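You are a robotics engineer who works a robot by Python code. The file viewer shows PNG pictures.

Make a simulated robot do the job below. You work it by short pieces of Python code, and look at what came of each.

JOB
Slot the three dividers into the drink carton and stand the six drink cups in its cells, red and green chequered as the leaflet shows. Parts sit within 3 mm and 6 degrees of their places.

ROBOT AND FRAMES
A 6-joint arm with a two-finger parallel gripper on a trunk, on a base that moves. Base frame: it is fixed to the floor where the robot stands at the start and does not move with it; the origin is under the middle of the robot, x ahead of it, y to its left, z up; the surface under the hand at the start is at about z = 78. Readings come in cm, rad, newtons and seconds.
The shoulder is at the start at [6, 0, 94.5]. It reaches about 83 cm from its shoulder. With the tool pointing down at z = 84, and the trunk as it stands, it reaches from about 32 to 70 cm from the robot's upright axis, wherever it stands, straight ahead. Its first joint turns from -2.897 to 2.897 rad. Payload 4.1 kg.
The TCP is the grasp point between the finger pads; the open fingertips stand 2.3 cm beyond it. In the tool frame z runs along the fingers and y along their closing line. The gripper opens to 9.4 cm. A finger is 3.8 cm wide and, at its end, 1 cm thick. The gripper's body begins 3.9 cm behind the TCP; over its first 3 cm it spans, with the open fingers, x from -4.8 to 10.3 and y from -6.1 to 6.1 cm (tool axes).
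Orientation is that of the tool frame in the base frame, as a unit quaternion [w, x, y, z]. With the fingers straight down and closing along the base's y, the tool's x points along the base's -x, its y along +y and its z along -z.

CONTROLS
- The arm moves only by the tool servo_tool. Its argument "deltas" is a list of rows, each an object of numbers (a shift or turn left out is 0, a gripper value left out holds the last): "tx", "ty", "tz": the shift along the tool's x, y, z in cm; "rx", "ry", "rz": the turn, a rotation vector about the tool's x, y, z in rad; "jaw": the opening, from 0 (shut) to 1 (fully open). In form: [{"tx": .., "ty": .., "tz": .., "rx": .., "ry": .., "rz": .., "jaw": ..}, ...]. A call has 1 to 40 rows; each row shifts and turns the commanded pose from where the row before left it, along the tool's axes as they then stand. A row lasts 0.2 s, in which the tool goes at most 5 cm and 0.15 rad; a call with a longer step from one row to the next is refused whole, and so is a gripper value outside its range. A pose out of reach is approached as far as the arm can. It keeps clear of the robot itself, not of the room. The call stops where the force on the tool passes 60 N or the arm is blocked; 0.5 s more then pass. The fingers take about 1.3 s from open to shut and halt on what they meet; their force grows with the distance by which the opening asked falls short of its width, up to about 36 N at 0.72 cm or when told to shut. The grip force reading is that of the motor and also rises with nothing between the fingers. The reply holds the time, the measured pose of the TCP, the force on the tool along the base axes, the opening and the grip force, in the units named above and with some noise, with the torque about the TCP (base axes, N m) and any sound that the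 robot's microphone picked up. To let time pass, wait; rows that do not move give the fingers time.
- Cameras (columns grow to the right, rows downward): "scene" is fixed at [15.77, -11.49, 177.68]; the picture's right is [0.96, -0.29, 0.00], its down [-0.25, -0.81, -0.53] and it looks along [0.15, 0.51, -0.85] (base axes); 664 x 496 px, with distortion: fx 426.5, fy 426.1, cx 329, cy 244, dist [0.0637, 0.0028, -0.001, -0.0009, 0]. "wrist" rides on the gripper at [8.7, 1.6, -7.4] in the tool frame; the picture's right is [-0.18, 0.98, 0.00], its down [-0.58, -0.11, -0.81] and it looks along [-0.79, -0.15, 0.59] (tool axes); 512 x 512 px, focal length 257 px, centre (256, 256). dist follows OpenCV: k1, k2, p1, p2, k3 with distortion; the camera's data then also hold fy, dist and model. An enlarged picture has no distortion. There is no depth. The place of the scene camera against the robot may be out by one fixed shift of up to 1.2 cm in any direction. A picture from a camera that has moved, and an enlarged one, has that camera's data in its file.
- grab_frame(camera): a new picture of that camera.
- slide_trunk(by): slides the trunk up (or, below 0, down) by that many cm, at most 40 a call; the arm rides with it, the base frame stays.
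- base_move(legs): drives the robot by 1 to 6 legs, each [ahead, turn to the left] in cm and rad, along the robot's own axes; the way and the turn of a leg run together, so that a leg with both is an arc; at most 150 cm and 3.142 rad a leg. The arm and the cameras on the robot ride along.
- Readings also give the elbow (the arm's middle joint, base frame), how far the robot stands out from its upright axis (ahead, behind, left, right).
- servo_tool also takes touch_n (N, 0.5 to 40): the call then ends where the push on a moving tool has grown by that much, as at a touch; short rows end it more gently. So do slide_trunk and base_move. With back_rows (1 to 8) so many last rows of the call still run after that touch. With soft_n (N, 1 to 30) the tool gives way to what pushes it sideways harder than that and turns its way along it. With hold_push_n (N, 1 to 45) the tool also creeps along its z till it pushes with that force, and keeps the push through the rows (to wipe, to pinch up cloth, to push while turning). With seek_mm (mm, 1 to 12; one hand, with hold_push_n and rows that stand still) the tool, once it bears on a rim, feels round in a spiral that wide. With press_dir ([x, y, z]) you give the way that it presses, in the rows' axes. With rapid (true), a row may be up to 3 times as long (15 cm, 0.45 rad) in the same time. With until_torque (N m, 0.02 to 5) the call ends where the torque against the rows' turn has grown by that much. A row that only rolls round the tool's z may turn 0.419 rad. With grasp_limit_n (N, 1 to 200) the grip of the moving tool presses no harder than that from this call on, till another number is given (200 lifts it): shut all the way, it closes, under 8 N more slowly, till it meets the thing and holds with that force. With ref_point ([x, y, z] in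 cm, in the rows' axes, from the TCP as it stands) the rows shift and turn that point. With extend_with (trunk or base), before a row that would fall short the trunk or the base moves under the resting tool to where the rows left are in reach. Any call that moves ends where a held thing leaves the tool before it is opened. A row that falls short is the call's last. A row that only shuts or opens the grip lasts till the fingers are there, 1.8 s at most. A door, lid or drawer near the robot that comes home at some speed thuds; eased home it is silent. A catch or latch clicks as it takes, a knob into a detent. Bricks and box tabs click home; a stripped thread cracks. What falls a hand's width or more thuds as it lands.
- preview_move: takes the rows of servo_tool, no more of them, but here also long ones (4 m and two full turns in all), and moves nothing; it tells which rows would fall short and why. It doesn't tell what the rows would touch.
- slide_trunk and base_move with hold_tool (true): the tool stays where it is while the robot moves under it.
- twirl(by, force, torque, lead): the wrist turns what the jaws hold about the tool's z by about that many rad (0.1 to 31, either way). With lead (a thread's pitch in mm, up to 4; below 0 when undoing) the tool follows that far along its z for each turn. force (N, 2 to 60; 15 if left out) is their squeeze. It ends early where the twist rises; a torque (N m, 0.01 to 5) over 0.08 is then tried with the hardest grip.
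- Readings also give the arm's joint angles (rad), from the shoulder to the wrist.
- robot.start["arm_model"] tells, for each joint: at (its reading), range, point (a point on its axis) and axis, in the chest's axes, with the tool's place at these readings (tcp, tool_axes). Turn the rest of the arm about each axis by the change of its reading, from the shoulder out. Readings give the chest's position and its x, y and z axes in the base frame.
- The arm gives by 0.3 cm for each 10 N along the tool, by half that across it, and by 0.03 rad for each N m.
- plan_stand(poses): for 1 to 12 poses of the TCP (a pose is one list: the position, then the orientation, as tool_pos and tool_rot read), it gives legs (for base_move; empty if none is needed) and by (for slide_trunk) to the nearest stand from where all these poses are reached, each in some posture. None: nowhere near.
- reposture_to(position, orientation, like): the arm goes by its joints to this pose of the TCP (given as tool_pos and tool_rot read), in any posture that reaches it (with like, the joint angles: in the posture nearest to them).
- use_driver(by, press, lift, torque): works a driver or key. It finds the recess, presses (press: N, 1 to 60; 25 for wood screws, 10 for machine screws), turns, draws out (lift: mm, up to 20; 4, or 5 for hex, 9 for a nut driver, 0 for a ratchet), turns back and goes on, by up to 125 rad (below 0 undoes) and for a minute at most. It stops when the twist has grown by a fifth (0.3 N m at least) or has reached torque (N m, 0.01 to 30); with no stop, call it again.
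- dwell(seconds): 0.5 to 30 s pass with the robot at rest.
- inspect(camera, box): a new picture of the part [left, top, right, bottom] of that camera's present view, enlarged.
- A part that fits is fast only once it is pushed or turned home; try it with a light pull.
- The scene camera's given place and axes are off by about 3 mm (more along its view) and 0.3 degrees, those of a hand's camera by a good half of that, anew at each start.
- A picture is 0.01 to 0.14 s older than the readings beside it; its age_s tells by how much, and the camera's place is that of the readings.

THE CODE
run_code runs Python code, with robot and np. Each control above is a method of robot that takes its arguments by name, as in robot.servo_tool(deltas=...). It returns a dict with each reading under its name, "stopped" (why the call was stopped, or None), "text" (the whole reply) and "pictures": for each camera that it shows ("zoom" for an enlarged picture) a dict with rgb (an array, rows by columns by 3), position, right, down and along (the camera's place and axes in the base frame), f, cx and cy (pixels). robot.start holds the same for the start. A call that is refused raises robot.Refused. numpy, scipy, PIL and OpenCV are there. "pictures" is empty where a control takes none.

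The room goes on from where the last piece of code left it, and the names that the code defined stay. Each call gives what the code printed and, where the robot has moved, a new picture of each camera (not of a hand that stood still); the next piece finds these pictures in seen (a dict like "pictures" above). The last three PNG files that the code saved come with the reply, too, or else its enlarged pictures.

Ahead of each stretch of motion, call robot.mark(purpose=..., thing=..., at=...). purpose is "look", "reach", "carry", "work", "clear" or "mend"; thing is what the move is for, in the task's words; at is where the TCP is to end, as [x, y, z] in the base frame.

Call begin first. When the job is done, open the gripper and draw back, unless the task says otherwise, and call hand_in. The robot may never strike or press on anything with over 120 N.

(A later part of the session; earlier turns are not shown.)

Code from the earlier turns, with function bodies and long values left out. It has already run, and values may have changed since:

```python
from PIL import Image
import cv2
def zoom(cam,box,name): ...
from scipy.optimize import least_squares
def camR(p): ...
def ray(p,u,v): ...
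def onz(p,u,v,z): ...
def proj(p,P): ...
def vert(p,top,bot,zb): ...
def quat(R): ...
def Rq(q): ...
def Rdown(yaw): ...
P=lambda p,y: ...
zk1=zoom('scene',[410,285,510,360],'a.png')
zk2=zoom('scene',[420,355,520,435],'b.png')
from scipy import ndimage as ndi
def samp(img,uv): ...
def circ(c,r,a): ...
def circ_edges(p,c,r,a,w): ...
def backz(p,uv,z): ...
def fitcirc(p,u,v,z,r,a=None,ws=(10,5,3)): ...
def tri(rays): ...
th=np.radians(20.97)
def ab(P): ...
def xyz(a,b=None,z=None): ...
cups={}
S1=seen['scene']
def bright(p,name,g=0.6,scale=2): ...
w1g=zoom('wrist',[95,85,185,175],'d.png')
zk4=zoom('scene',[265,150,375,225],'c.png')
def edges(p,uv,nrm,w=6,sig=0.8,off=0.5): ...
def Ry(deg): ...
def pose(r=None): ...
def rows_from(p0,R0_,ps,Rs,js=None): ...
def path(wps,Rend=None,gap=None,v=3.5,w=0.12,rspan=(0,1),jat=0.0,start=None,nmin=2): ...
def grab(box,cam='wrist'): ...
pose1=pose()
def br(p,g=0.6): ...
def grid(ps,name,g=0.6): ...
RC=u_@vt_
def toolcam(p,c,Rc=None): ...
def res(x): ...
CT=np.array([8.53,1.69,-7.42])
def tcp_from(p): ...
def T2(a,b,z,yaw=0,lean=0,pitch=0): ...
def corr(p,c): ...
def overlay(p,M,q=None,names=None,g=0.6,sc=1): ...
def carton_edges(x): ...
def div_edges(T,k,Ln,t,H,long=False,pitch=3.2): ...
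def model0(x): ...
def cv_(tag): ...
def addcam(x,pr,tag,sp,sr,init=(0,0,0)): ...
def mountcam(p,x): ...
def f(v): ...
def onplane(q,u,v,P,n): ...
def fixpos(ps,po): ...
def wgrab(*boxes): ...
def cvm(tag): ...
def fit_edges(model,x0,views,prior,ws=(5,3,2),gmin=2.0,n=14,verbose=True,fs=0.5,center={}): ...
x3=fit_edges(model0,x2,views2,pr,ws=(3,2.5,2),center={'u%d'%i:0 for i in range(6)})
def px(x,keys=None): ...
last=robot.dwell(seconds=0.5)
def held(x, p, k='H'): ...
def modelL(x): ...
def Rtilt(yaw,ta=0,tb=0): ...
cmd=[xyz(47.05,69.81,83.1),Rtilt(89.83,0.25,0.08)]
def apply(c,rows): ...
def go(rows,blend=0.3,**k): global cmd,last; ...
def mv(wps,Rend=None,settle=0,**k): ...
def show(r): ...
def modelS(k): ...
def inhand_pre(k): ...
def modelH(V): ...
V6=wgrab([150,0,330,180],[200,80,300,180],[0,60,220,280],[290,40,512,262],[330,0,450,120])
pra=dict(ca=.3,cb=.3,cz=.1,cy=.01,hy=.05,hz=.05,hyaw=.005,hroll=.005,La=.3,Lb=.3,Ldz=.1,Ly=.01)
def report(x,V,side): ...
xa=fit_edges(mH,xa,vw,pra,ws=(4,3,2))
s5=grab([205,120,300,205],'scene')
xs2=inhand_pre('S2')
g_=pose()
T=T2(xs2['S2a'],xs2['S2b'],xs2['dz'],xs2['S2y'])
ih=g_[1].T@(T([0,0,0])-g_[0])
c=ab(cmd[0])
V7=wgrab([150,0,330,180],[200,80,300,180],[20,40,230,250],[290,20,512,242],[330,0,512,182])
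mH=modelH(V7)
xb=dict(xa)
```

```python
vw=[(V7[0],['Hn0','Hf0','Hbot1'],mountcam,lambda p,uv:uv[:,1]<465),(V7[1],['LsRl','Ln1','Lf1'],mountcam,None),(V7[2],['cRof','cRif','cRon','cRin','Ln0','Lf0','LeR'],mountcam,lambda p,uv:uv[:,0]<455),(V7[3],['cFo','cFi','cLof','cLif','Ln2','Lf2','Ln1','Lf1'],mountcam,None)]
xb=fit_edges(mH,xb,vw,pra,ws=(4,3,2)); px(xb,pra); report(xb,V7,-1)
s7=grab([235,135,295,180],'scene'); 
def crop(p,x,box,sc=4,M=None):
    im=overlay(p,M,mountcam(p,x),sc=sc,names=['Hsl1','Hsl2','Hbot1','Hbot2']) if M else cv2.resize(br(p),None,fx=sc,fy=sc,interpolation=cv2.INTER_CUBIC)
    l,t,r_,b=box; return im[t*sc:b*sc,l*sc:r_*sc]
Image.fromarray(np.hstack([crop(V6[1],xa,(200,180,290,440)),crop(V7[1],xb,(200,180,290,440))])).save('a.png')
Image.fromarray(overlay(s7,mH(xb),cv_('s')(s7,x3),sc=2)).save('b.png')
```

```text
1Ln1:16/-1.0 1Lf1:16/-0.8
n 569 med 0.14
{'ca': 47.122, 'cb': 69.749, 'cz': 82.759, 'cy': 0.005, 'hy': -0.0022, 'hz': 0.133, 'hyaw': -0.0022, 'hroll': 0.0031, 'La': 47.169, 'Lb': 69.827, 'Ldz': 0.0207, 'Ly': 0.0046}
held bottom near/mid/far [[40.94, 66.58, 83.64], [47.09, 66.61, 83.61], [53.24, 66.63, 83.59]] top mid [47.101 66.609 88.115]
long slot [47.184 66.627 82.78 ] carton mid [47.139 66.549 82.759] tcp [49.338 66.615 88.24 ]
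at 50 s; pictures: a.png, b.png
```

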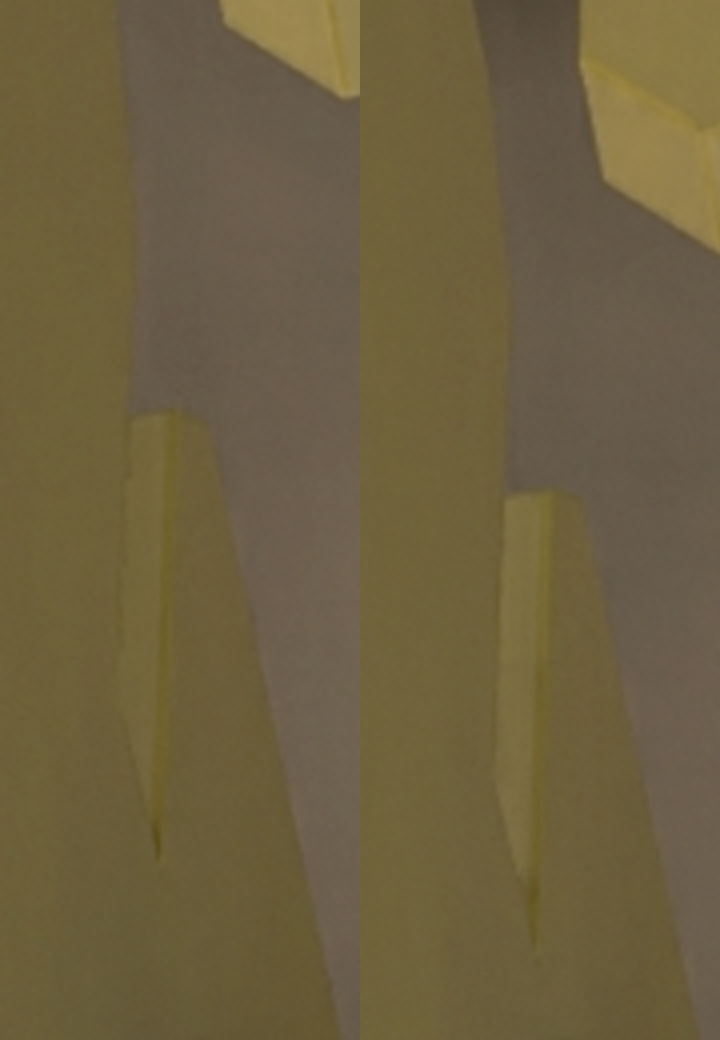

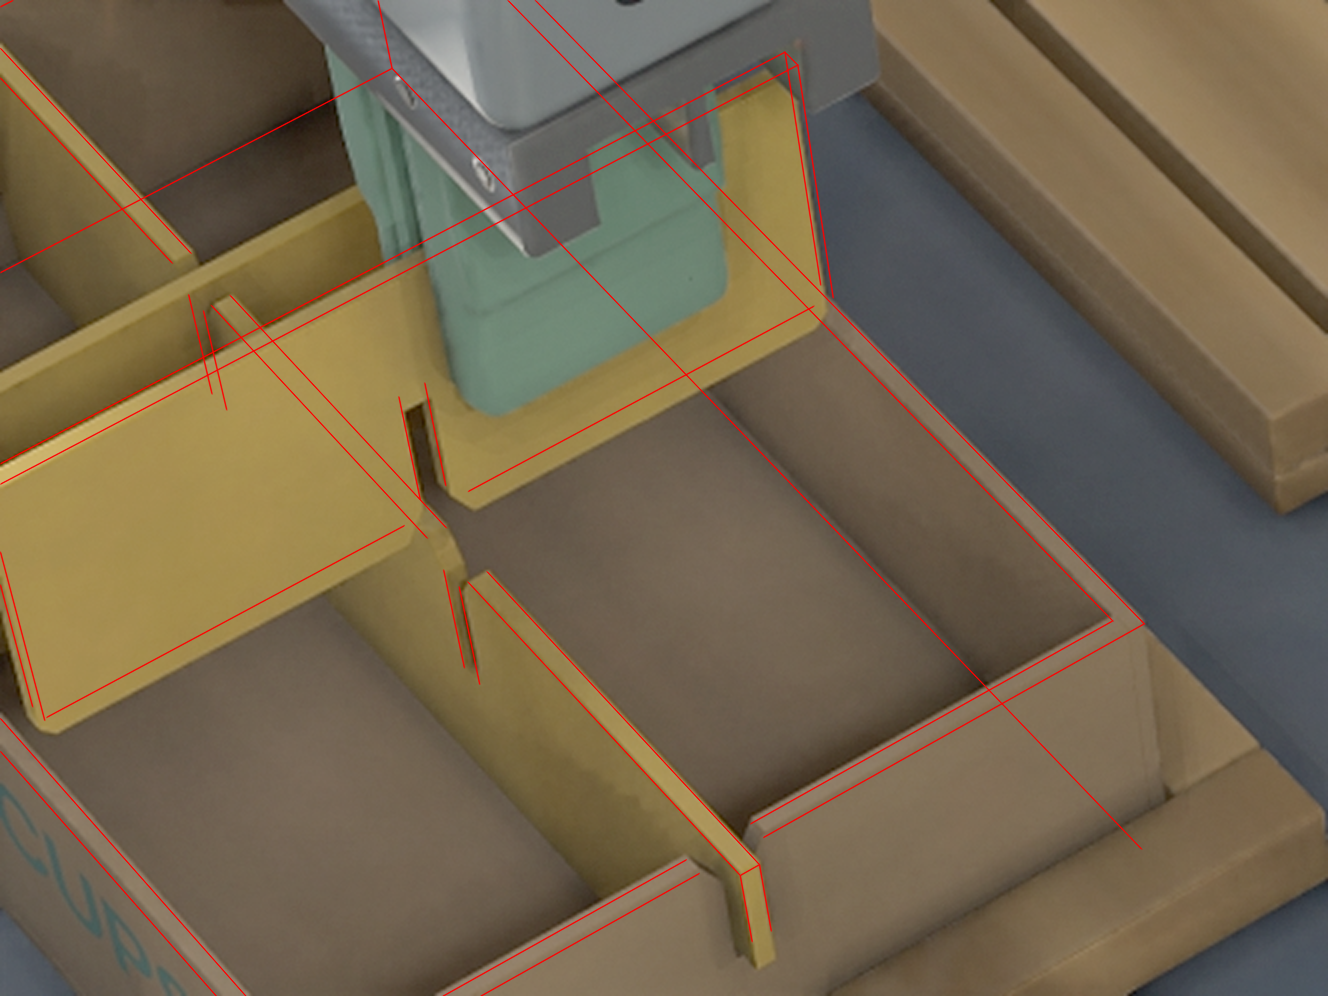

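```python
for p,x,pts in ((V6[1],xa,[(172,408),(158,862)]),(V7[1],xb,[(188,490),(175,950)])):
    q=mountcam(p,x); out=[]
    for (u,v),dz in zip(pts,(4.2,2.25)):
        P=onplane(q,u/4+200,v/4+180,p['tcp']+p['Rt']@[0,0,x['hz']+dz],p['Rt'][:,2]); out.append(p['Rt'].T@(P-p['tcp']))
    print(np.array(out), 'slot centre x',np.array(out)[:,0]+0.19)
print(ab(cmd[0]))
```

```text
[[2.212 0.09  4.476]
 [2.288 0.118 2.526]] slot centre x [2.402 2.478]
[[2.088 0.104 4.333]
 [2.171 0.132 2.383]] slot centre x [2.278 2.361]
[49.43  66.619 88.282]
at 50 s; pictures: none, as the robot has not moved
```

```python
robot.mark(purpose='carry',thing='second short divider',at=list(xyz(49.46,66.61,82.9)))
mv([(49.46,66.61,87.7),(49.44,66.61,82.65)],Rtilt(0.1,-0.1,0.0),v=0.5,rspan=(0,0.2),touch_n=7)
s5=grab([205,120,300,205],'scene'); bright(s5,'a.png')
```

```text
t 53.6 STOP stopped in row 14: the force on the tool changed by as much as was ask abz [49.49 66.59 82.94] yaw 0.12 tilt [ 0.34 -0.06] F [-0.3 -0.7  1.2] T [-0.04  0.   -0.01] gap 0.21 36.6
at 54 s; pictures: scene, wrist, a.png
```

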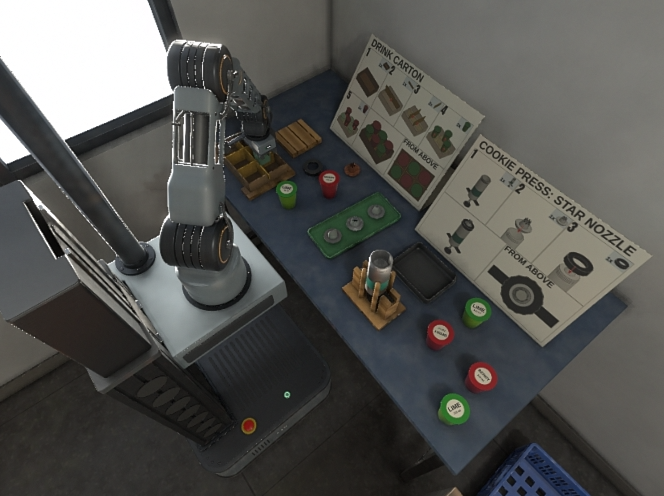

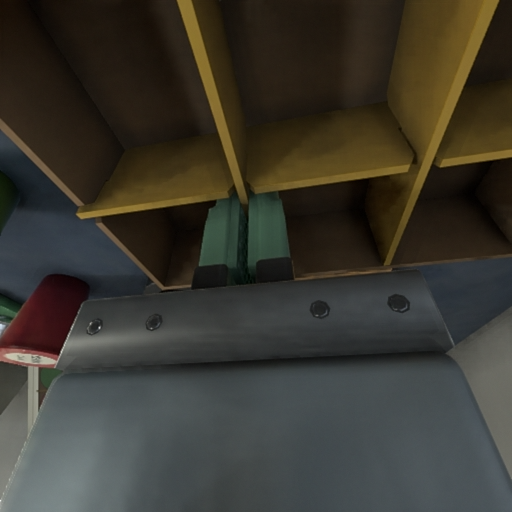

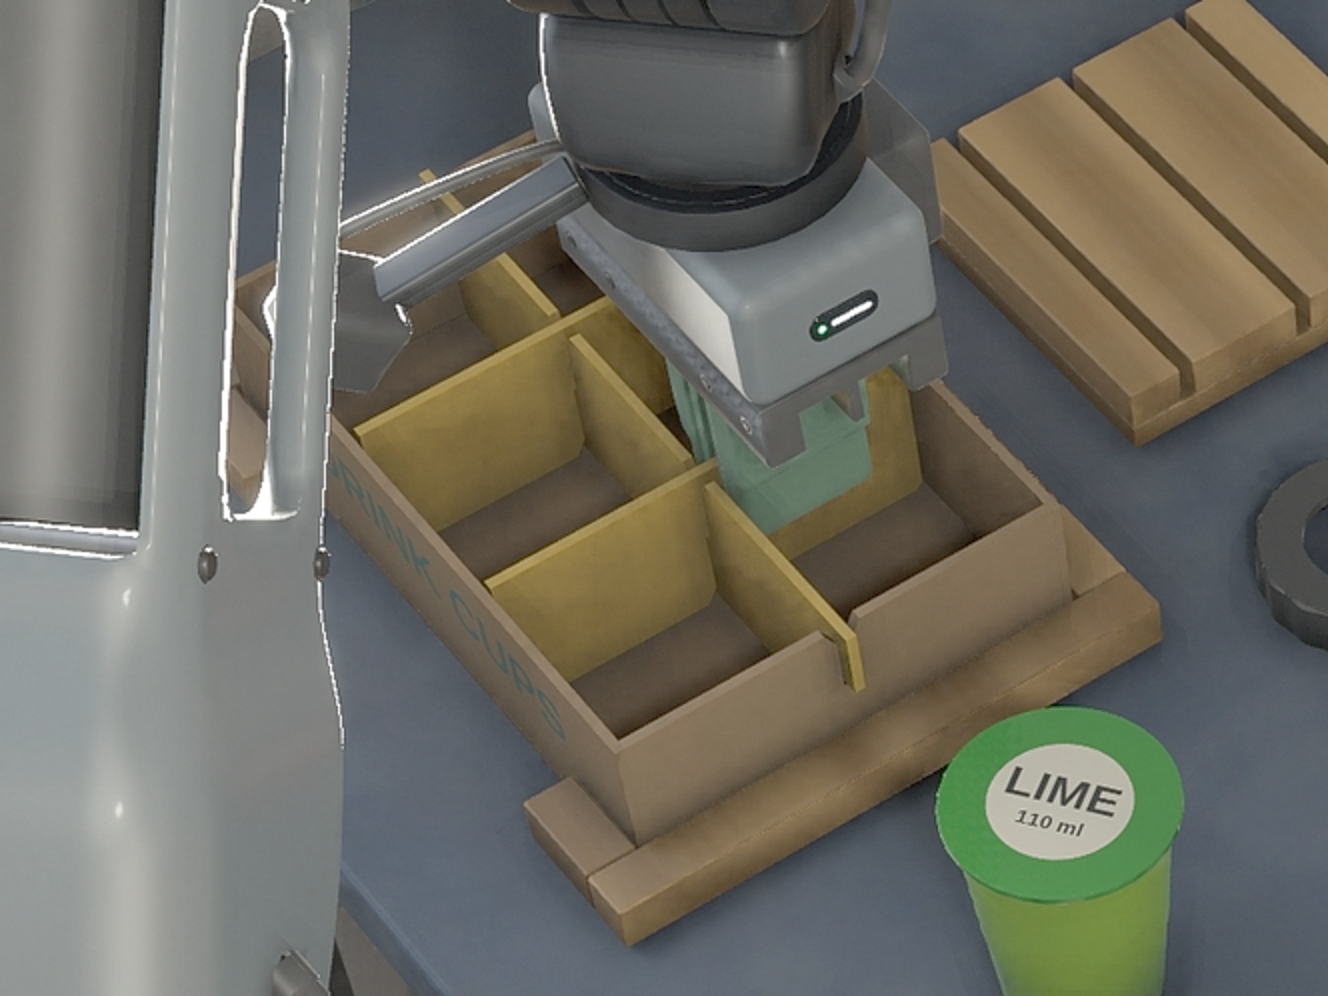

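```python
V8=wgrab([150,0,330,180],[230,100,400,270],[0,80,220,300],[340,0,512,172],[340,130,512,302])
def modelA(x):
    M=carton_edges(x)
    TL=T2(x['La'],x['Lb'],x['cz']+x['Ldz'],x['Ly']); M.update(div_edges(TL,'L',20.4,0.3,4.5,True))
    for k in 'PQ': M.update(div_edges(T2(x[k+'a'],x[k+'b'],x['cz']+x[k+'dz'],x[k+'y']+np.pi/2),k,12.3,0.3,4.5))
    return M
xc=dict(xb); xc.update(Pa=47.13,Pb=73.02,Pdz=0,Py=0.004,Qa=47.13,Qb=66.6,Qdz=0,Qy=0.004)
prc=dict(ca=.3,cb=.3,cz=.1,cy=.01,La=.3,Lb=.3,Ldz=.1,Ly=.01,Pb=.2,Pdz=.1,Py=.02,Qb=.2,Qdz=.1,Qy=.02)
vw=[(V8[0],['Qn0','Qf0'],mountcam,None),(V8[1],['Ln1','Lf1'],mountcam,None),(V8[2],['cRof','cRif','cRon','cRin','Ln0','Lf0','LeR'],mountcam,None),(V8[3],['Pn0','Pf0','Ln2','Lf2'],mountcam,None),(V8[4],['cFo','cFi','Pn0','Pf0','Ln2','Lf2'],mountcam,None)]
xc=fit_edges(modelA,xc,vw,prc,ws=(6,3,2)); px(xc,prc)
grid([overlay(V8[i],modelA(xc),mountcam(V8[i],xc)) for i in (0,2,3,4)],'a.png')
def withcam(p,q): d=dict(q); d['rgb']=p['rgb']; return d
fixpos([w1g],pose1); wg=withcam(w1g,cvm('u')(w1g,x3))
sk=lambda p: withcam(p,cv_('s')(p,x3))
for z in (84.4,84.6,84.8):
    a=fitcirc(sk(zk4),130,255,z,1.77); b=fitcirc(wg,203,298,z,1.77); print(z,ab(a[0]),a[1],ab(b[0]),b[1])
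for nm,p,q in [('g1',zk4,(130,255)),('r3',zk4,(387,191)),('g3',zk2,(242,334)),('r2',zk2,(414,132)),('r1',zk1,(207,314)),('g2',zk1,(454,160))]:
    a=fitcirc(sk(p),*q,84.6,1.77); print(nm,ab(a[0]),round(a[1],3),'old',ab(cups[nm]))
```

```text
3Pn0:16/1.7
n 478 med 0.12
{'ca': 46.886, 'cb': 69.852, 'cz': 82.837, 'cy': 0.0037, 'La': 46.945, 'Lb': 70.052, 'Ldz': 0.137, 'Ly': 0.0026, 'Pb': 72.932, 'Pdz': -0.053, 'Py': 0.0046, 'Qb': 66.581, 'Qdz': -0.0335, 'Qy': 0.0052}
84.4 [47.565 51.046 84.4  ] 1.7527531044209455 [47.605 50.303 84.4  ] 1.7741398564148179
84.6 [47.485 50.9   84.6  ] 1.7489428393706559 [47.512 50.421 84.6  ] 1.76273814793825
84.8 [47.404 50.754 84.8  ] 1.7451321074634205 [47.419 50.54  84.8  ] 1.7513366172853657
g1 [47.485 50.9   84.6  ] 1.749 old [47.485 50.919 84.55 ]
r3 [59.136 46.731 84.6  ] 1.749 old [59.25  46.612 84.55 ]
g3 [ 41.856 -17.295  84.6  ] 1.746 old [ 41.597 -18.086  84.55 ]
r2 [ 51.268 -16.333  84.6  ] 1.746 old [ 51.14  -17.145  84.55 ]
r1 [51.221 -4.279 84.6  ] 1.746 old [51.122 -4.926 84.55 ]
g2 [62.042 -5.618 84.6  ] 1.746 old [62.083 -6.324 84.55 ]
at 54 s; pictures: a.png
```

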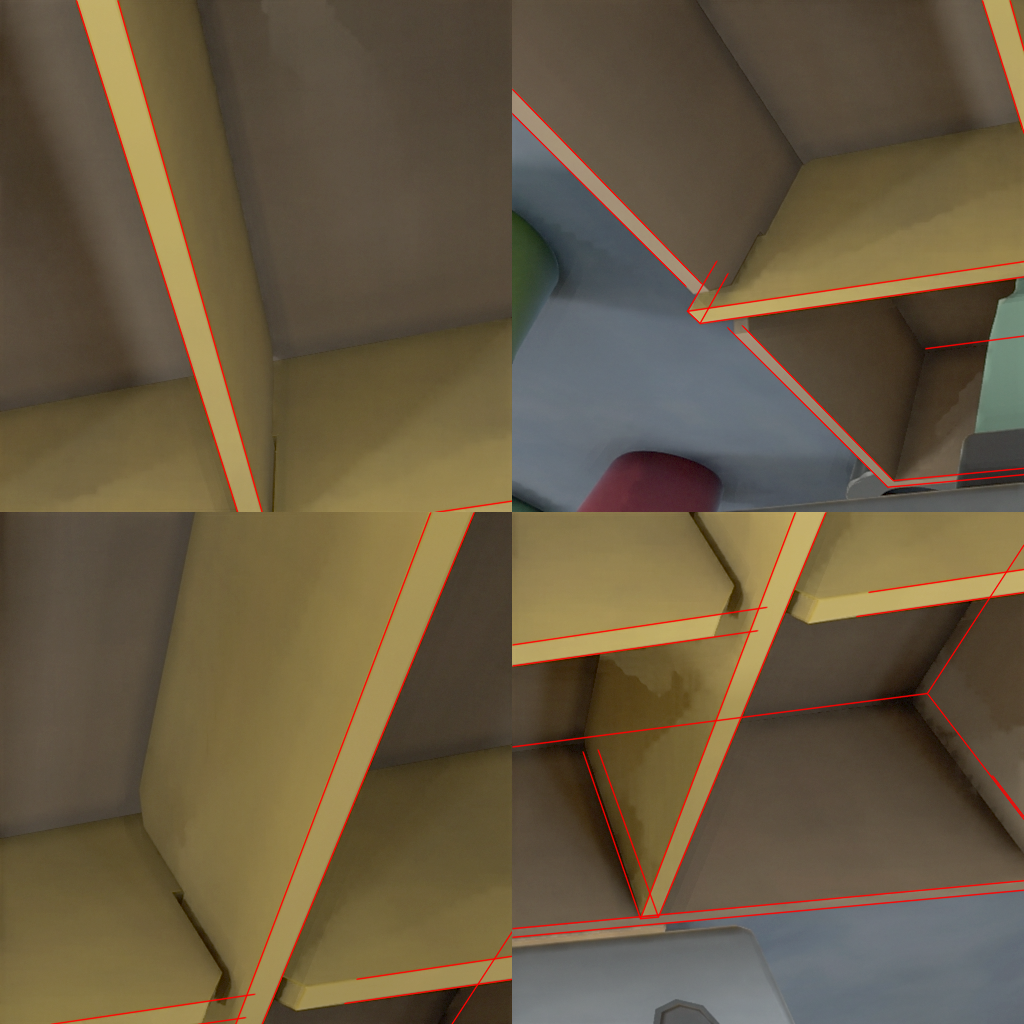

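```python
robot.mark(purpose='clear',thing='second short divider',at=list(xyz(49.47,66.6,87)))
go([{'jaw':2.2/9.4}])
c=ab(cmd[0])
robot.mark(purpose='reach',thing='green cup',at=list(xyz(47.35,50.6,85.9)))
mv([(c[0],c[1],86.0),(49.2,64.5,88.9),(47.6,53,89.6),(47.35,50.6,89.0)],Ry(0),gap=8.0,jat=0.3,v=2.4,settle=2)
def cupview(P,half=4.6):
    """zoom on a lid expected at table-frame P"""
    po=pose(); q=dict(position=po[0]+po[1]@CT,right=(po[1]@RC)[:,0],down=(po[1]@RC)[:,1],along=(po[1]@RC)[:,2],f=256.9,cx=256,cy=256)
    uv=proj(q,circ(xyz(P),half,np.linspace(0,6.28,24))); c=(uv.max(0)+uv.min(0))/2; h=max(43,(uv.max(0)-uv.min(0)).max()/2); h=min(h,250)
    c=np.clip(c,h,512-h); p=wgrab([int(c[0]-h),int(c[1]-h),int(c[0]-h)+int(2*h),int(c[1]-h)+int(2*h)])[0]
    q=withcam(p,mountcam(p,x3)); q['tcp']=p['tcp']; q['Rt']=p['Rt']; return q
def label(q,P,rl=1.74,z=None):
    """fit the white label; with z None the height follows from its known radius"""
    im=q['rgb'].astype(float); mx,mn=im.max(2),im.min(2)
    uv0=proj(q,xyz(P))[0]; rad=np.linalg.norm(proj(q,circ(xyz(P),2.9,np.linspace(0,6.28,24)))-uv0,axis=1).max()
    yy,xx=np.mgrid[:im.shape[0],:im.shape[1]]
    m=(mn>0.72*mx)&(im[...,0]>=im[...,2])&(im[...,0]>0.93*im[...,1])&(mx>45)&(np.hypot(xx-uv0[0],yy-uv0[1])<rad*1.1)
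    m=ndi.binary_fill_holes(ndi.binary_opening(m,iterations=1)); lab,n=ndi.label(m)
    sz=ndi.sum(m,lab,range(1,n+1)); cm=np.array(ndi.center_of_mass(m,lab,range(1,n+1)))[:,::-1]
    k=np.argmax(sz/(1+(np.linalg.norm(cm-uv0,axis=1)/(0.4*rad))**2))
    cnt=max(cv2.findContours((lab==k+1).astype(np.uint8),cv2.RETR_EXTERNAL,cv2.CHAIN_APPROX_NONE)[0],key=len)[:,0]+0.5
    z0=P[2] if z is None else z
    Q=backz(q,cnt[::4],z0); c0=Q.mean(0)
    s=least_squares(lambda x:np.hypot(Q[:,0]-x[0],Q[:,1]-x[1])-x[2],[c0[0],c0[1],rl],loss='cauchy',f_scale=0.03)
    c,r,e=fitcirc(q,*proj(q,[s.x[0],s.x[1],z0])[0],z0,s.x[2],ws=(5,3))
    if z is None: c=q['position']+(c-q['position'])*rl/r; r0=r; r=rl
    return c,r,e
def drawcup(q,c,rs=(1.74,2.9),im=None):
    im=br(q).copy() if im is None else im
    for r in rs:
        uv=proj(q,circ(c,r,np.linspace(0,2*np.pi,90)))-0.5; cv2.polylines(im,[(uv*16).astype(np.int32)],True,(0,0,255),1,cv2.LINE_AA,4)
    return im
q1=cupview((47.35,50.6,85.0))
for z in (84.8,85.0,85.2):
    c,r,e=label(q1,(47.35,50.6,85.0),z=z); b=fitcirc(wg,203,298,z,1.75); print(z,ab(c),r,e,'| first view',ab(b[0]),b[1],'| rim',fitcirc(q1,*proj(q1,c)[0],z,2.9,a=th+np.linspace(-1.0,1.0,30))[1])
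c,r,e=label(q1,(47.35,50.6,85.0)); print(ab(c)); Image.fromarray(drawcup(q1,c)).resize((1024,1024)).save('a.png')
```

```text
t 54.6  abz [49.48 66.6  82.92] yaw 0.12 tilt [ 0.32 -0.17] F [1.1 0.2 0.2] T [ 0.03  0.04 -0.03] gap 2.21 0.1
   ['mean force: [0.01, -0.08, -0.15]']
t 57.5  abz [47.35 50.52 89.19] yaw 0.12 tilt [0.36 0.05] F [-0.2  0.2  0.1] T [-0.03  0.01  0.  ] gap 8.08 0.0
   ['mean force: [0.06, 0.09, -0.41]']
Traceback (most recent call last):
  File "code38", line 36, in <module>
    c,r,e=label(q1,(47.35,50.6,85.0),z=z); b=fitcirc(wg,203,298,z,1.75); print(z,ab(c),r,e,'| first view',ab(b[0]),b[1],'| rim',fitcirc(q1,*proj(q1,c)[0],z,2.9,a=th+np.linspace(-1.0,1.0,30))[1])
          ~~~~~^^^^^^^^^^^^^^^^^^^^^^^^^^
  File "code38", line 20, in label
    sz=ndi.sum(m,lab,range(1,n+1)); cm=np.array(ndi.center_of_mass(m,lab,range(1,n+1)))[:,::-1]
                                       ~~~~~~~~~~~~~~~~~~~~~~~~~~~~~~~~~~~~~~~~~~~~~~~~^^^^^^^^
IndexError: too many indices for array: array is 1-dimensional, but 2 were indexed
at 58 s; pictures: scene, wrist, 145_zoom.png
```

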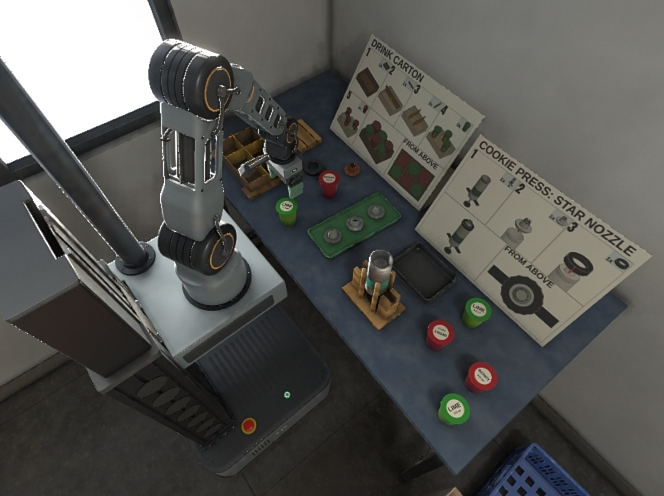

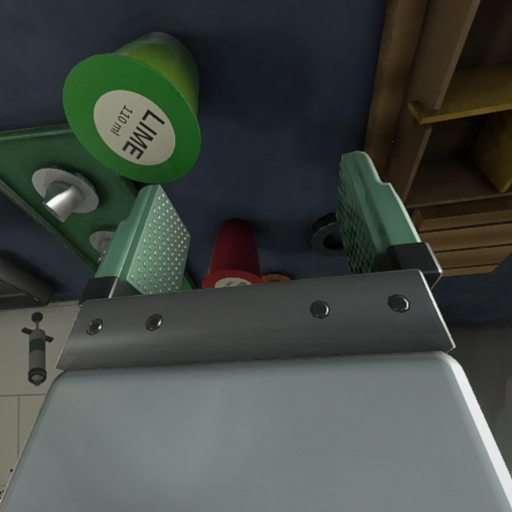

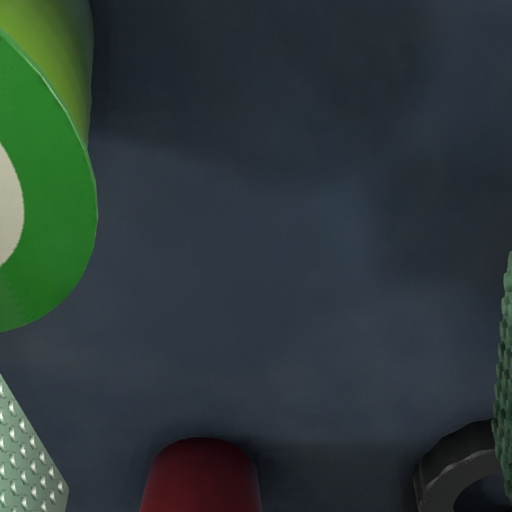

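```python
print(last['text'])
sN=grab([215,125,365,240],'scene'); bright(sN,'b.png')
P=ab(onz(withcam(seen['wrist'],mountcam(fixpos([dict(seen['wrist'])],pose())[0],x3)),134,127,85.0)); print(P)
q1=cupview(P)
for z in (84.8,85.0,85.2):
    c,r,e=label(q1,P,z=z); print(z,ab(c),r,e,'| rim',fitcirc(q1,*proj(q1,c)[0],z,2.9,a=th+np.linspace(-1.0,1.0,30))[1])
c,r,e=label(q1,P); print(ab(c)); Image.fromarray(drawcup(q1,c)).resize((1024,1024)).save('a.png')
d=np.abs(seen['scene']['rgb'].astype(int)-S1['rgb'].astype(int)).max(2); Image.fromarray(np.clip(d*3,0,255).astype(np.uint8)).save('c.png')
```

```text
time_s: 57.5
tool_pos: [26.13, 64.12, 89.19]
tool_rot: [0.003, -0.183, 0.983, 0.001]
force: [-0.3, 0.1, 0.1]
mean force: [0.06, 0.09, -0.41]
wrist_torque: [-0.03, 0.0, 0.0]
finger_gap: 8.08
finger_force: 0.0
joint angles: [-0.436, 0.269, 0.0, 2.318, -0.003, 0.552, 0.454]
elbow: [11.81, 48.58, 133.56]
joints allow a turn about the tool's z of: [2.443, -3.491]
trunk travel left (down, up): [-47.4, 11.6]
robot x, y, heading: [-1.98, 38.04, 0.379]
stands out: [41.1, 25.5, 30.3, 26.8]
chest position: [-1.78, 38.0, 104.35]
chest axes: [[0.9273, 0.3742, 0.0], [-0.3742, 0.9273, -0.0001], [-0.0001, 0.0001, 1.0]]
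[43.684 45.673 85.   ]
84.8 [44.007 45.527 84.8  ] 1.7785951991055238 0.0015098004561270306 | rim 2.9495492972963833
85.0 [43.919 45.64  85.   ] 1.7484220415324114 0.0014843166420258624 | rim 2.899734658809576
85.2 [43.831 45.753 85.2  ] 1.7182488810983032 0.001458826427940374 | rim 2.8493752886793833
[43.894 45.671 85.056]
at 58 s; pictures: b.png, a.png, c.png
```

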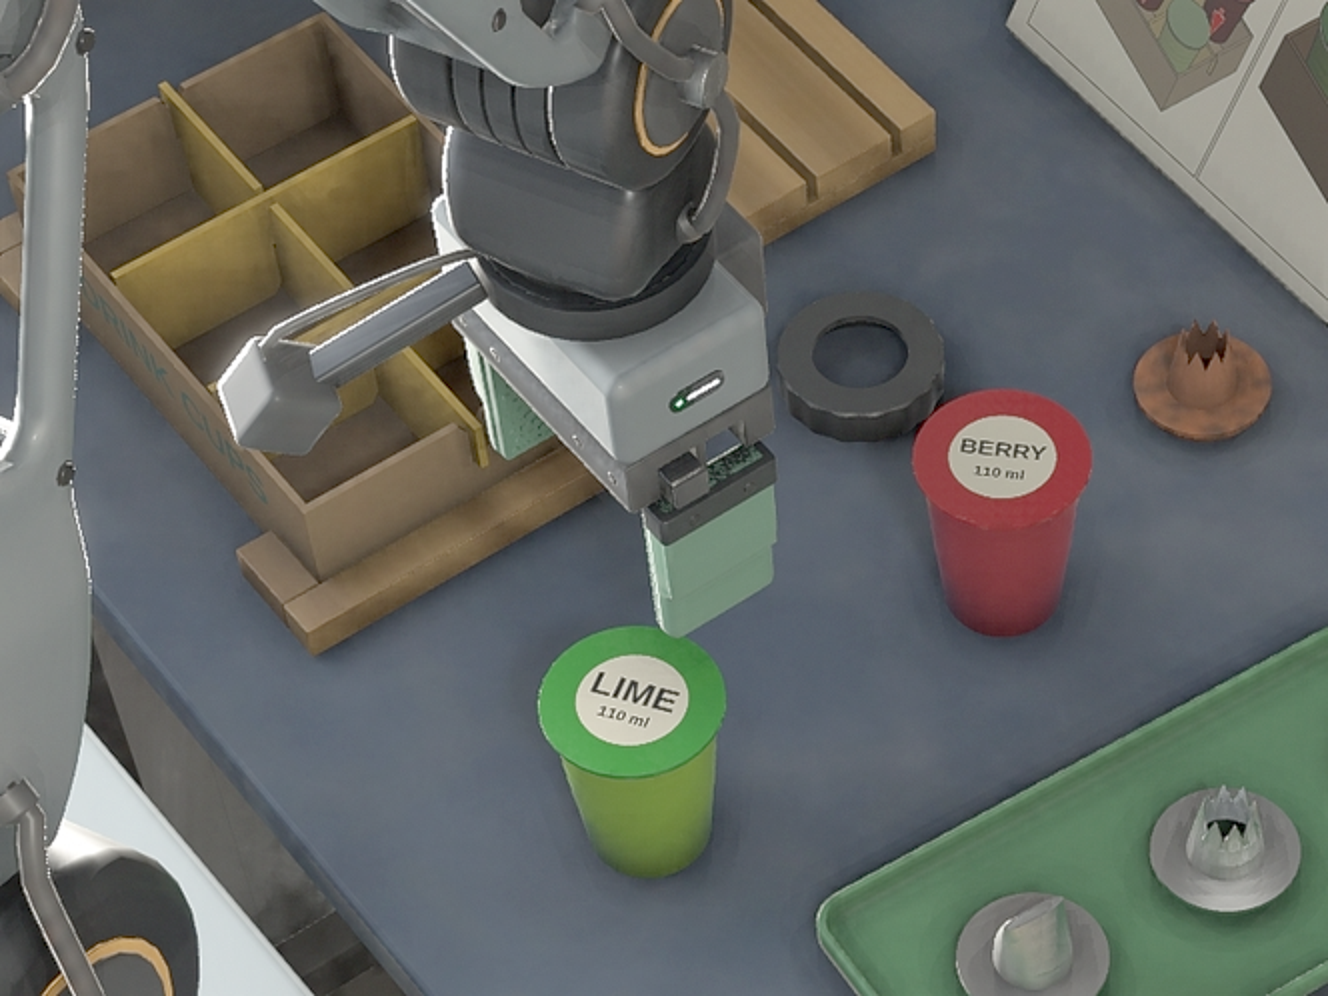

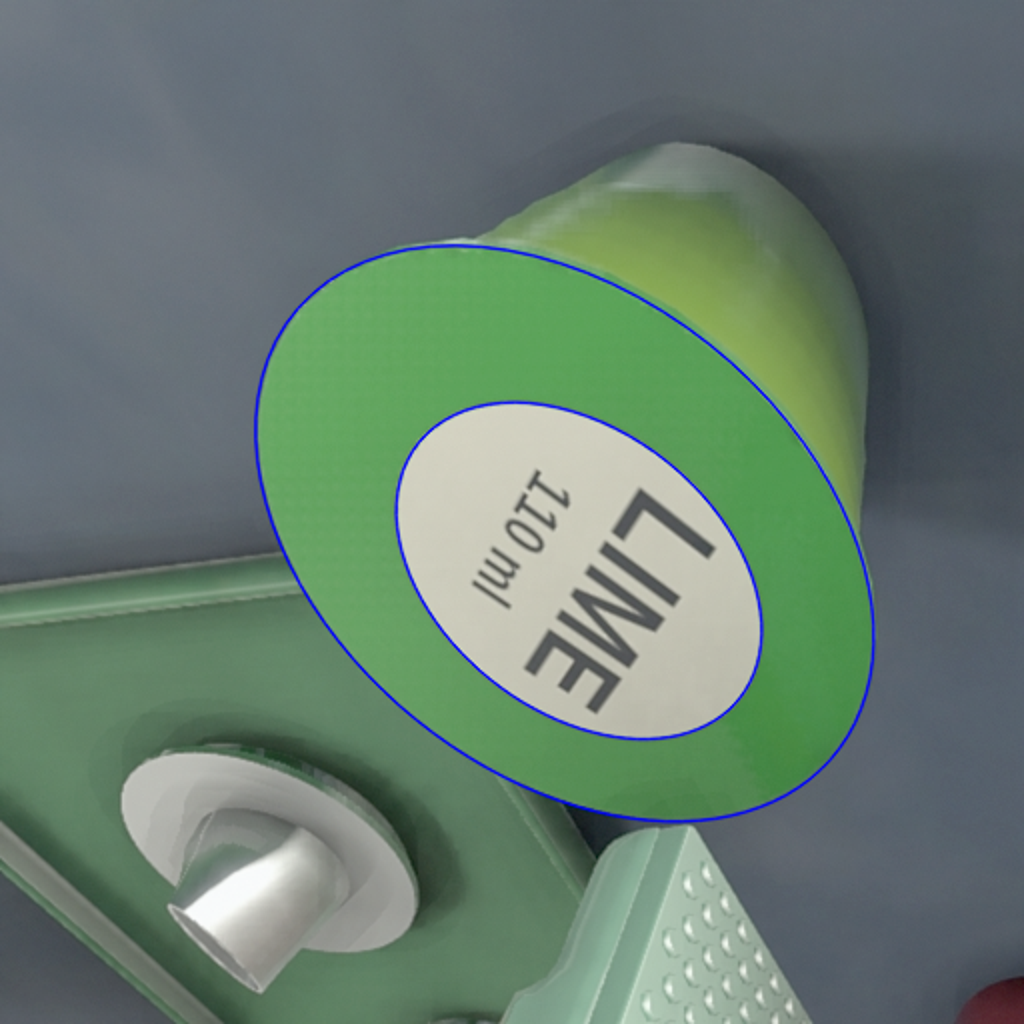

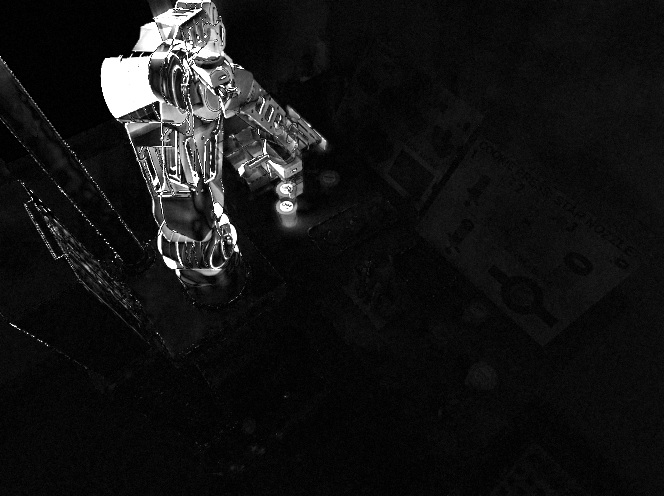

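```python
P=np.array([43.9,45.66,85.03])
robot.mark(purpose='reach',thing='green cup',at=list(xyz(43.9,45.66,85.95)))
rows=path([(44.3,46.2,88.8),(43.9,45.66,87.6),(43.9,45.66,85.95)],Ry(0),v=1.8,start=cmd)
pv=robot.preview_move(deltas=rows)['text']; print(pv)
if 'every row' in pv:
    go(rows+[{'tx':0.}])
    q2=cupview(P)
    c,r,e=label(q2,P); print(ab(c),e,'in tool',q2['Rt'].T@(c-q2['tcp']))
    for z in (84.9,85.0,85.1): c2,r,e=label(q2,P,z=z); print(z,ab(c2),r)
    Image.fromarray(drawcup(q2,c)).resize((1024,1024)).save('a.png')
```

```text
every row is in reach
t 59.4  abz [43.82 45.63 85.96] yaw 0.12 tilt [0.36 0.05] F [ 0.4 -0.4 -0.8] T [-0.04  0.    0.  ] gap 8.08 0.0
[43.808 45.64  84.94 ] 0.0026684533736752725 in tool [0.019 0.014 1.02 ]
84.9 [43.849 45.632 84.9  ] 1.7482166294539785
85.0 [43.747 45.653 85.   ] 1.7274871923315889
85.1 [43.645 45.673 85.1  ] 1.7067577473072197
at 59 s; pictures: scene, wrist, a.png
```

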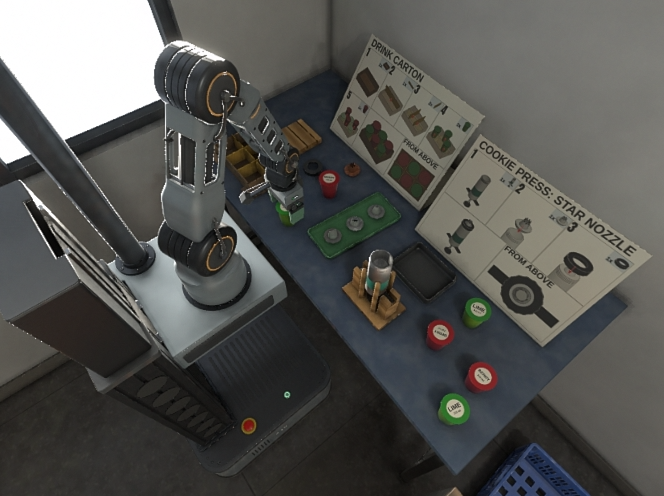

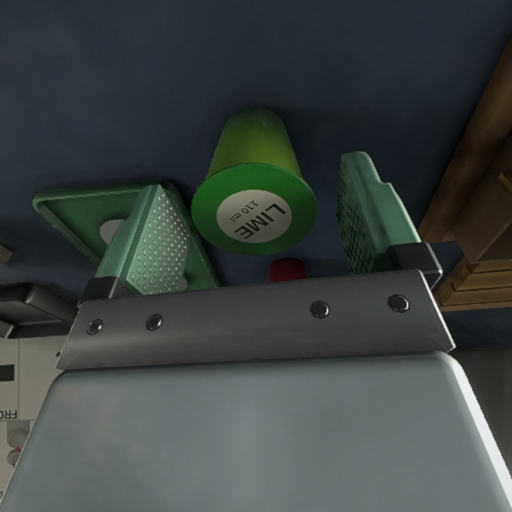

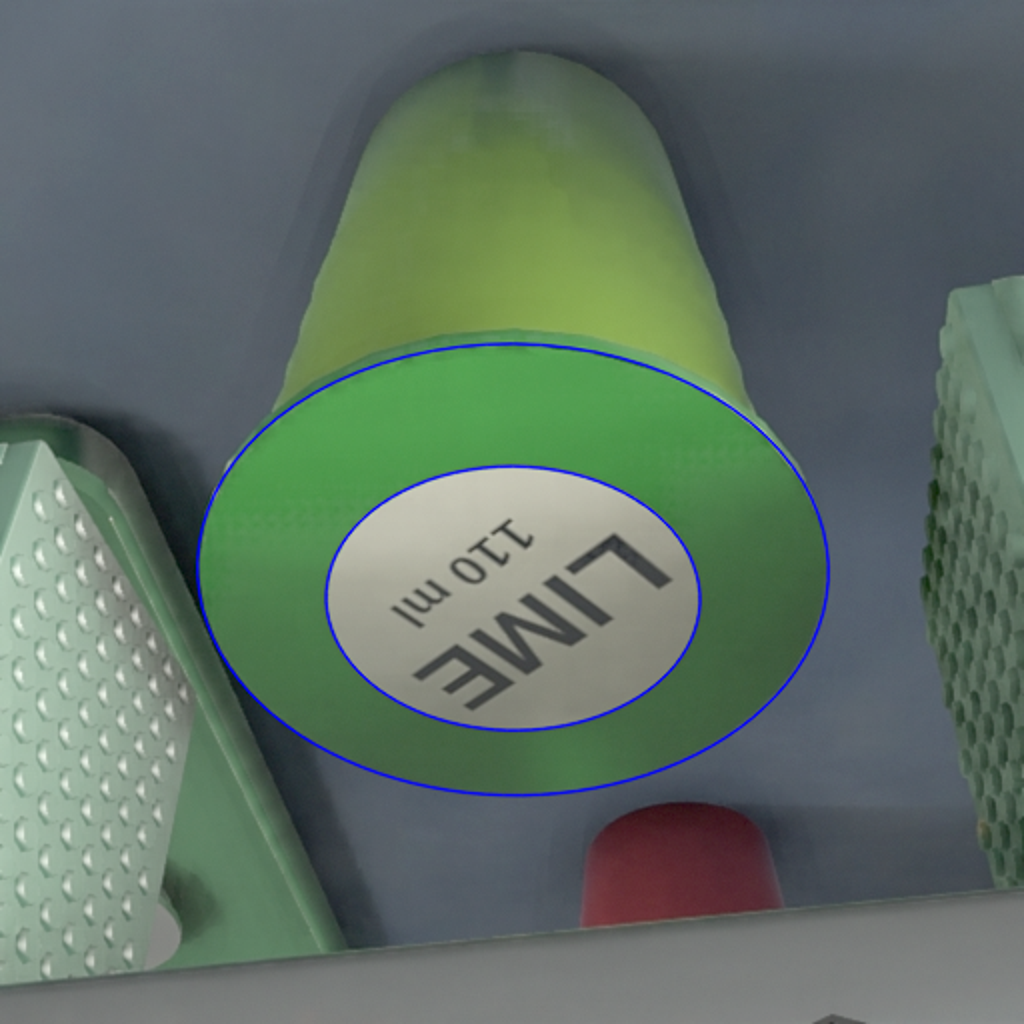

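```python
go([{'jaw':0.0}],grasp_limit_n=12)
q3=cupview(P); c,r,e=label(q3,P); print('in tool',q3['Rt'].T@(c-q3['tcp']),e)
if 5.3<last['finger_gap']<6.1:
    robot.mark(purpose='carry',thing='green cup',at=list(xyz(43.9,76.18,86.3)))
    c=ab(cmd[0])
    mv([(c[0],c[1]+0.3,88.5),(43.9,51,92.6),(43.9,73.5,92.6),(43.9,76.18,91.2)],Ry(0),v=3.0,settle=2)
    Pn=ab(pose()[0])-[0,0,1.0]
    q4=cupview(Pn); c,r,e=label(q4,Pn); print(ab(c),'in tool',q4['Rt'].T@(c-q4['tcp']),e)
    V9=wgrab([0,0,200,200],[20,60,240,280],[290,0,512,222],[150,0,350,200])
    xc=dict(xb); xc.update(Pa=47.13,Pb=73.0,Pdz=0,Py=0.004,Qa=47.13,Qb=66.6,Qdz=0,Qy=0.004,Ldz=0)
    grid([overlay(p,modelA(xc),mountcam(p,xc)) for p in V9],'a.png')
```

```text
t 61.8  abz [43.8  45.67 85.94] yaw 0.12 tilt [0.36 0.05] F [ 0.5 -2.   0.3] T [-0.08 -0.    0.  ] gap 5.66 9.5
   ['mean force: [-0.05, -0.05, 0.1]']
in tool [ 0.001 -0.015  1.006] 0.0030937168732658726
t 65.3  abz [43.86 76.07 91.26] yaw 0.12 tilt [-0.09  0.13] F [ 0.1 -0.6 -1.8] T [-0.03 -0.01  0.03] gap 5.66 9.7
   ['mean force: [-0.22, 0.26, -1.07]']
[43.89  76.053 90.223] in tool [-0.03  -0.02   1.037] 0.0025956733851327796
at 65 s; pictures: scene, wrist, a.png
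```

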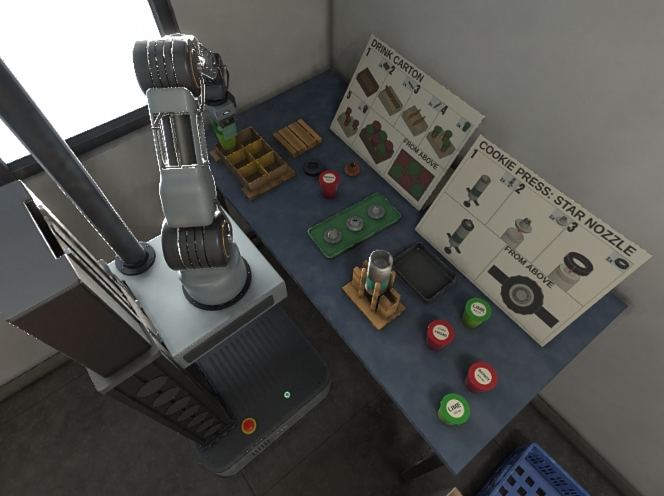

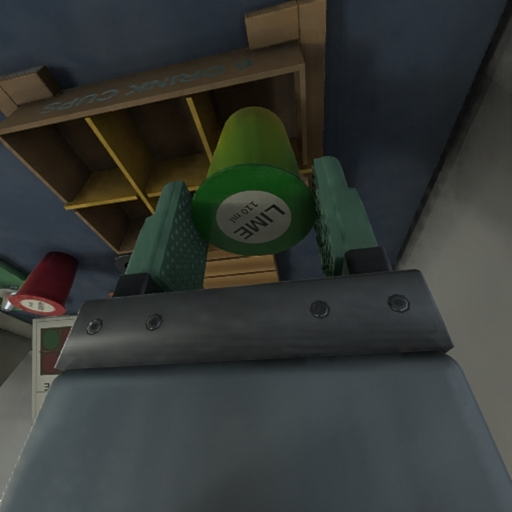

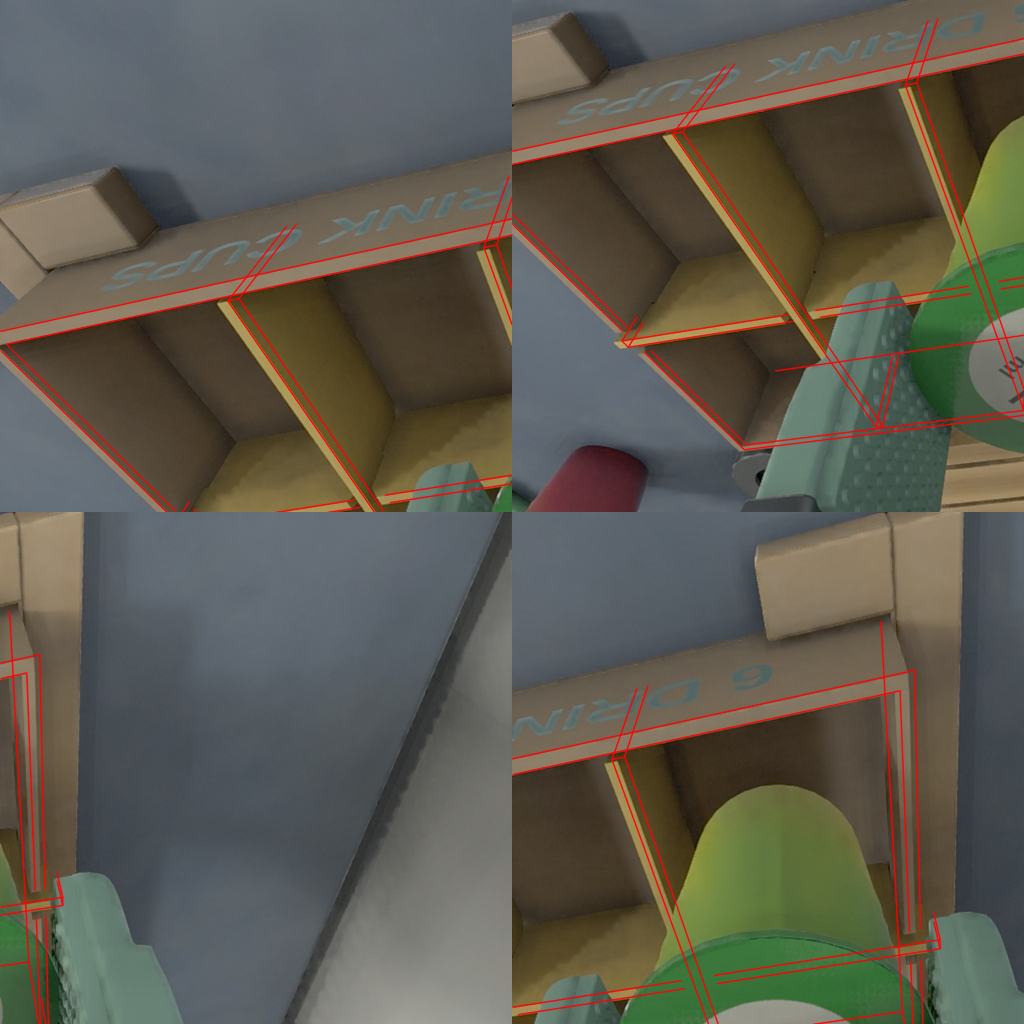

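```python
xc.update(cb=69.6,Lb=69.66,Pb=72.84,Qb=66.42,ca=47.14,La=47.17,Pa=47.17,Qa=47.17)
prc=dict(ca=.3,cb=.3,cz=.1,cy=.01,La=.3,Ldz=.05,Ly=.01,Pb=.2,Pdz=.03,Py=.02,Qb=.2,Qdz=.03,Qy=.02)
vw=[(V9[0],['cNo','cNi','cRon','cRin','Qn0','Qf0'],mountcam,None),(V9[1],['cNo','cNi','cRon','cRin','cRof','cRif','Ln0','Lf0','Qn0','Qf0'],mountcam,lambda p,uv:(uv[:,0]<300)|(uv[:,1]<200)),(V9[3],['cNo','cNi','cLon','cLin','Pn0','Pf0'],mountcam,lambda p,uv:uv[:,1]<390)]
xc=fit_edges(modelA,xc,vw,prc,ws=(4,3,2)); px(xc,prc)
grid([overlay(p,modelA(xc),mountcam(p,xc)) for p in (V9[1],V9[3])],'a.png')
def cell(x,i,j): return ab(T2(x['ca'],x['cb'],x['cz'],x['cy'])([i*3.2,j*6.4,0]))
print(cell(xc,-1,1),ab(c),ab(cmd[0]))
```

```text
n 659 med 0.19
{'ca': 47.088, 'cb': 69.607, 'cz': 82.887, 'cy': 0.0033, 'La': 47.106, 'Ldz': 0.0082, 'Ly': 0.0016, 'Pb': 72.853, 'Pdz': 0.0007, 'Py': 0.0055, 'Qb': 66.423, 'Qdz': 0.0041, 'Qy': 0.0064}
[43.867 75.996 82.887] [43.89  76.053 90.223] [43.888 76.148 91.218]
at 65 s; pictures: a.png
```

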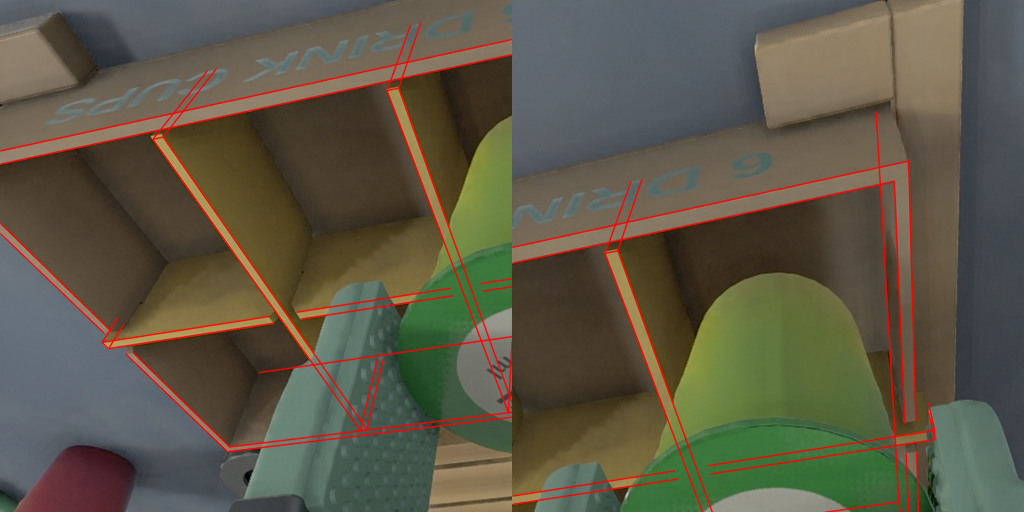

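```python
mv([(43.88,76.1,90.4),(43.88,76.1,86.0)],Ry(0),v=0.5,touch_n=4)
def cartonfit(x,V,vwspec,pri=dict(ca=.3,cb=.3,cz=.1,cy=.005),ws=(6,4,2),name='a.png'):
    """rigid refit of carton with its dividers"""
    base=dict(x)
    def mdl(y):
        z=dict(y)
        for k in 'LPQ':
            z[k+'a']=base[k+'a']+y['ca']-base['ca']; z[k+'b']=base[k+'b']+y['cb']-base['cb']; z[k+'y']=base[k+'y']+y['cy']-base['cy']
        return z
    y=fit_edges(lambda y:modelA(mdl(y)),x,[(V[i],n_,mountcam,m_) for i,n_,m_ in vwspec],pri,ws=ws); y=mdl(y); px(y,pri)
    return y
Pn=ab(pose()[0])-[0,0,1.0]
q4=cupview(Pn); c,r,e=label(q4,Pn); print(ab(c),'in tool',q4['Rt'].T@(c-q4['tcp']),e)
V10=wgrab([0,20,220,240],[150,0,400,250])
xc.update(Lb=69.66,Pa=47.1,Qa=47.1)
grid([overlay(p,modelA(xc),mountcam(p,xc)) for p in V10],'a.png')
```

```text
t 68.6 STOP stopped in row 13: the force on the tool changed by as much as was ask abz [43.88 76.26 86.3 ] yaw 0.12 tilt [0.02 0.11] F [0.  0.  0.6] T [-0.06 -0.02  0.  ] gap 5.66 9.5
[43.905 76.239 85.266] in tool [-0.027 -0.02   1.034] 0.002318586287299751
at 69 s; pictures: scene, wrist, a.png
```

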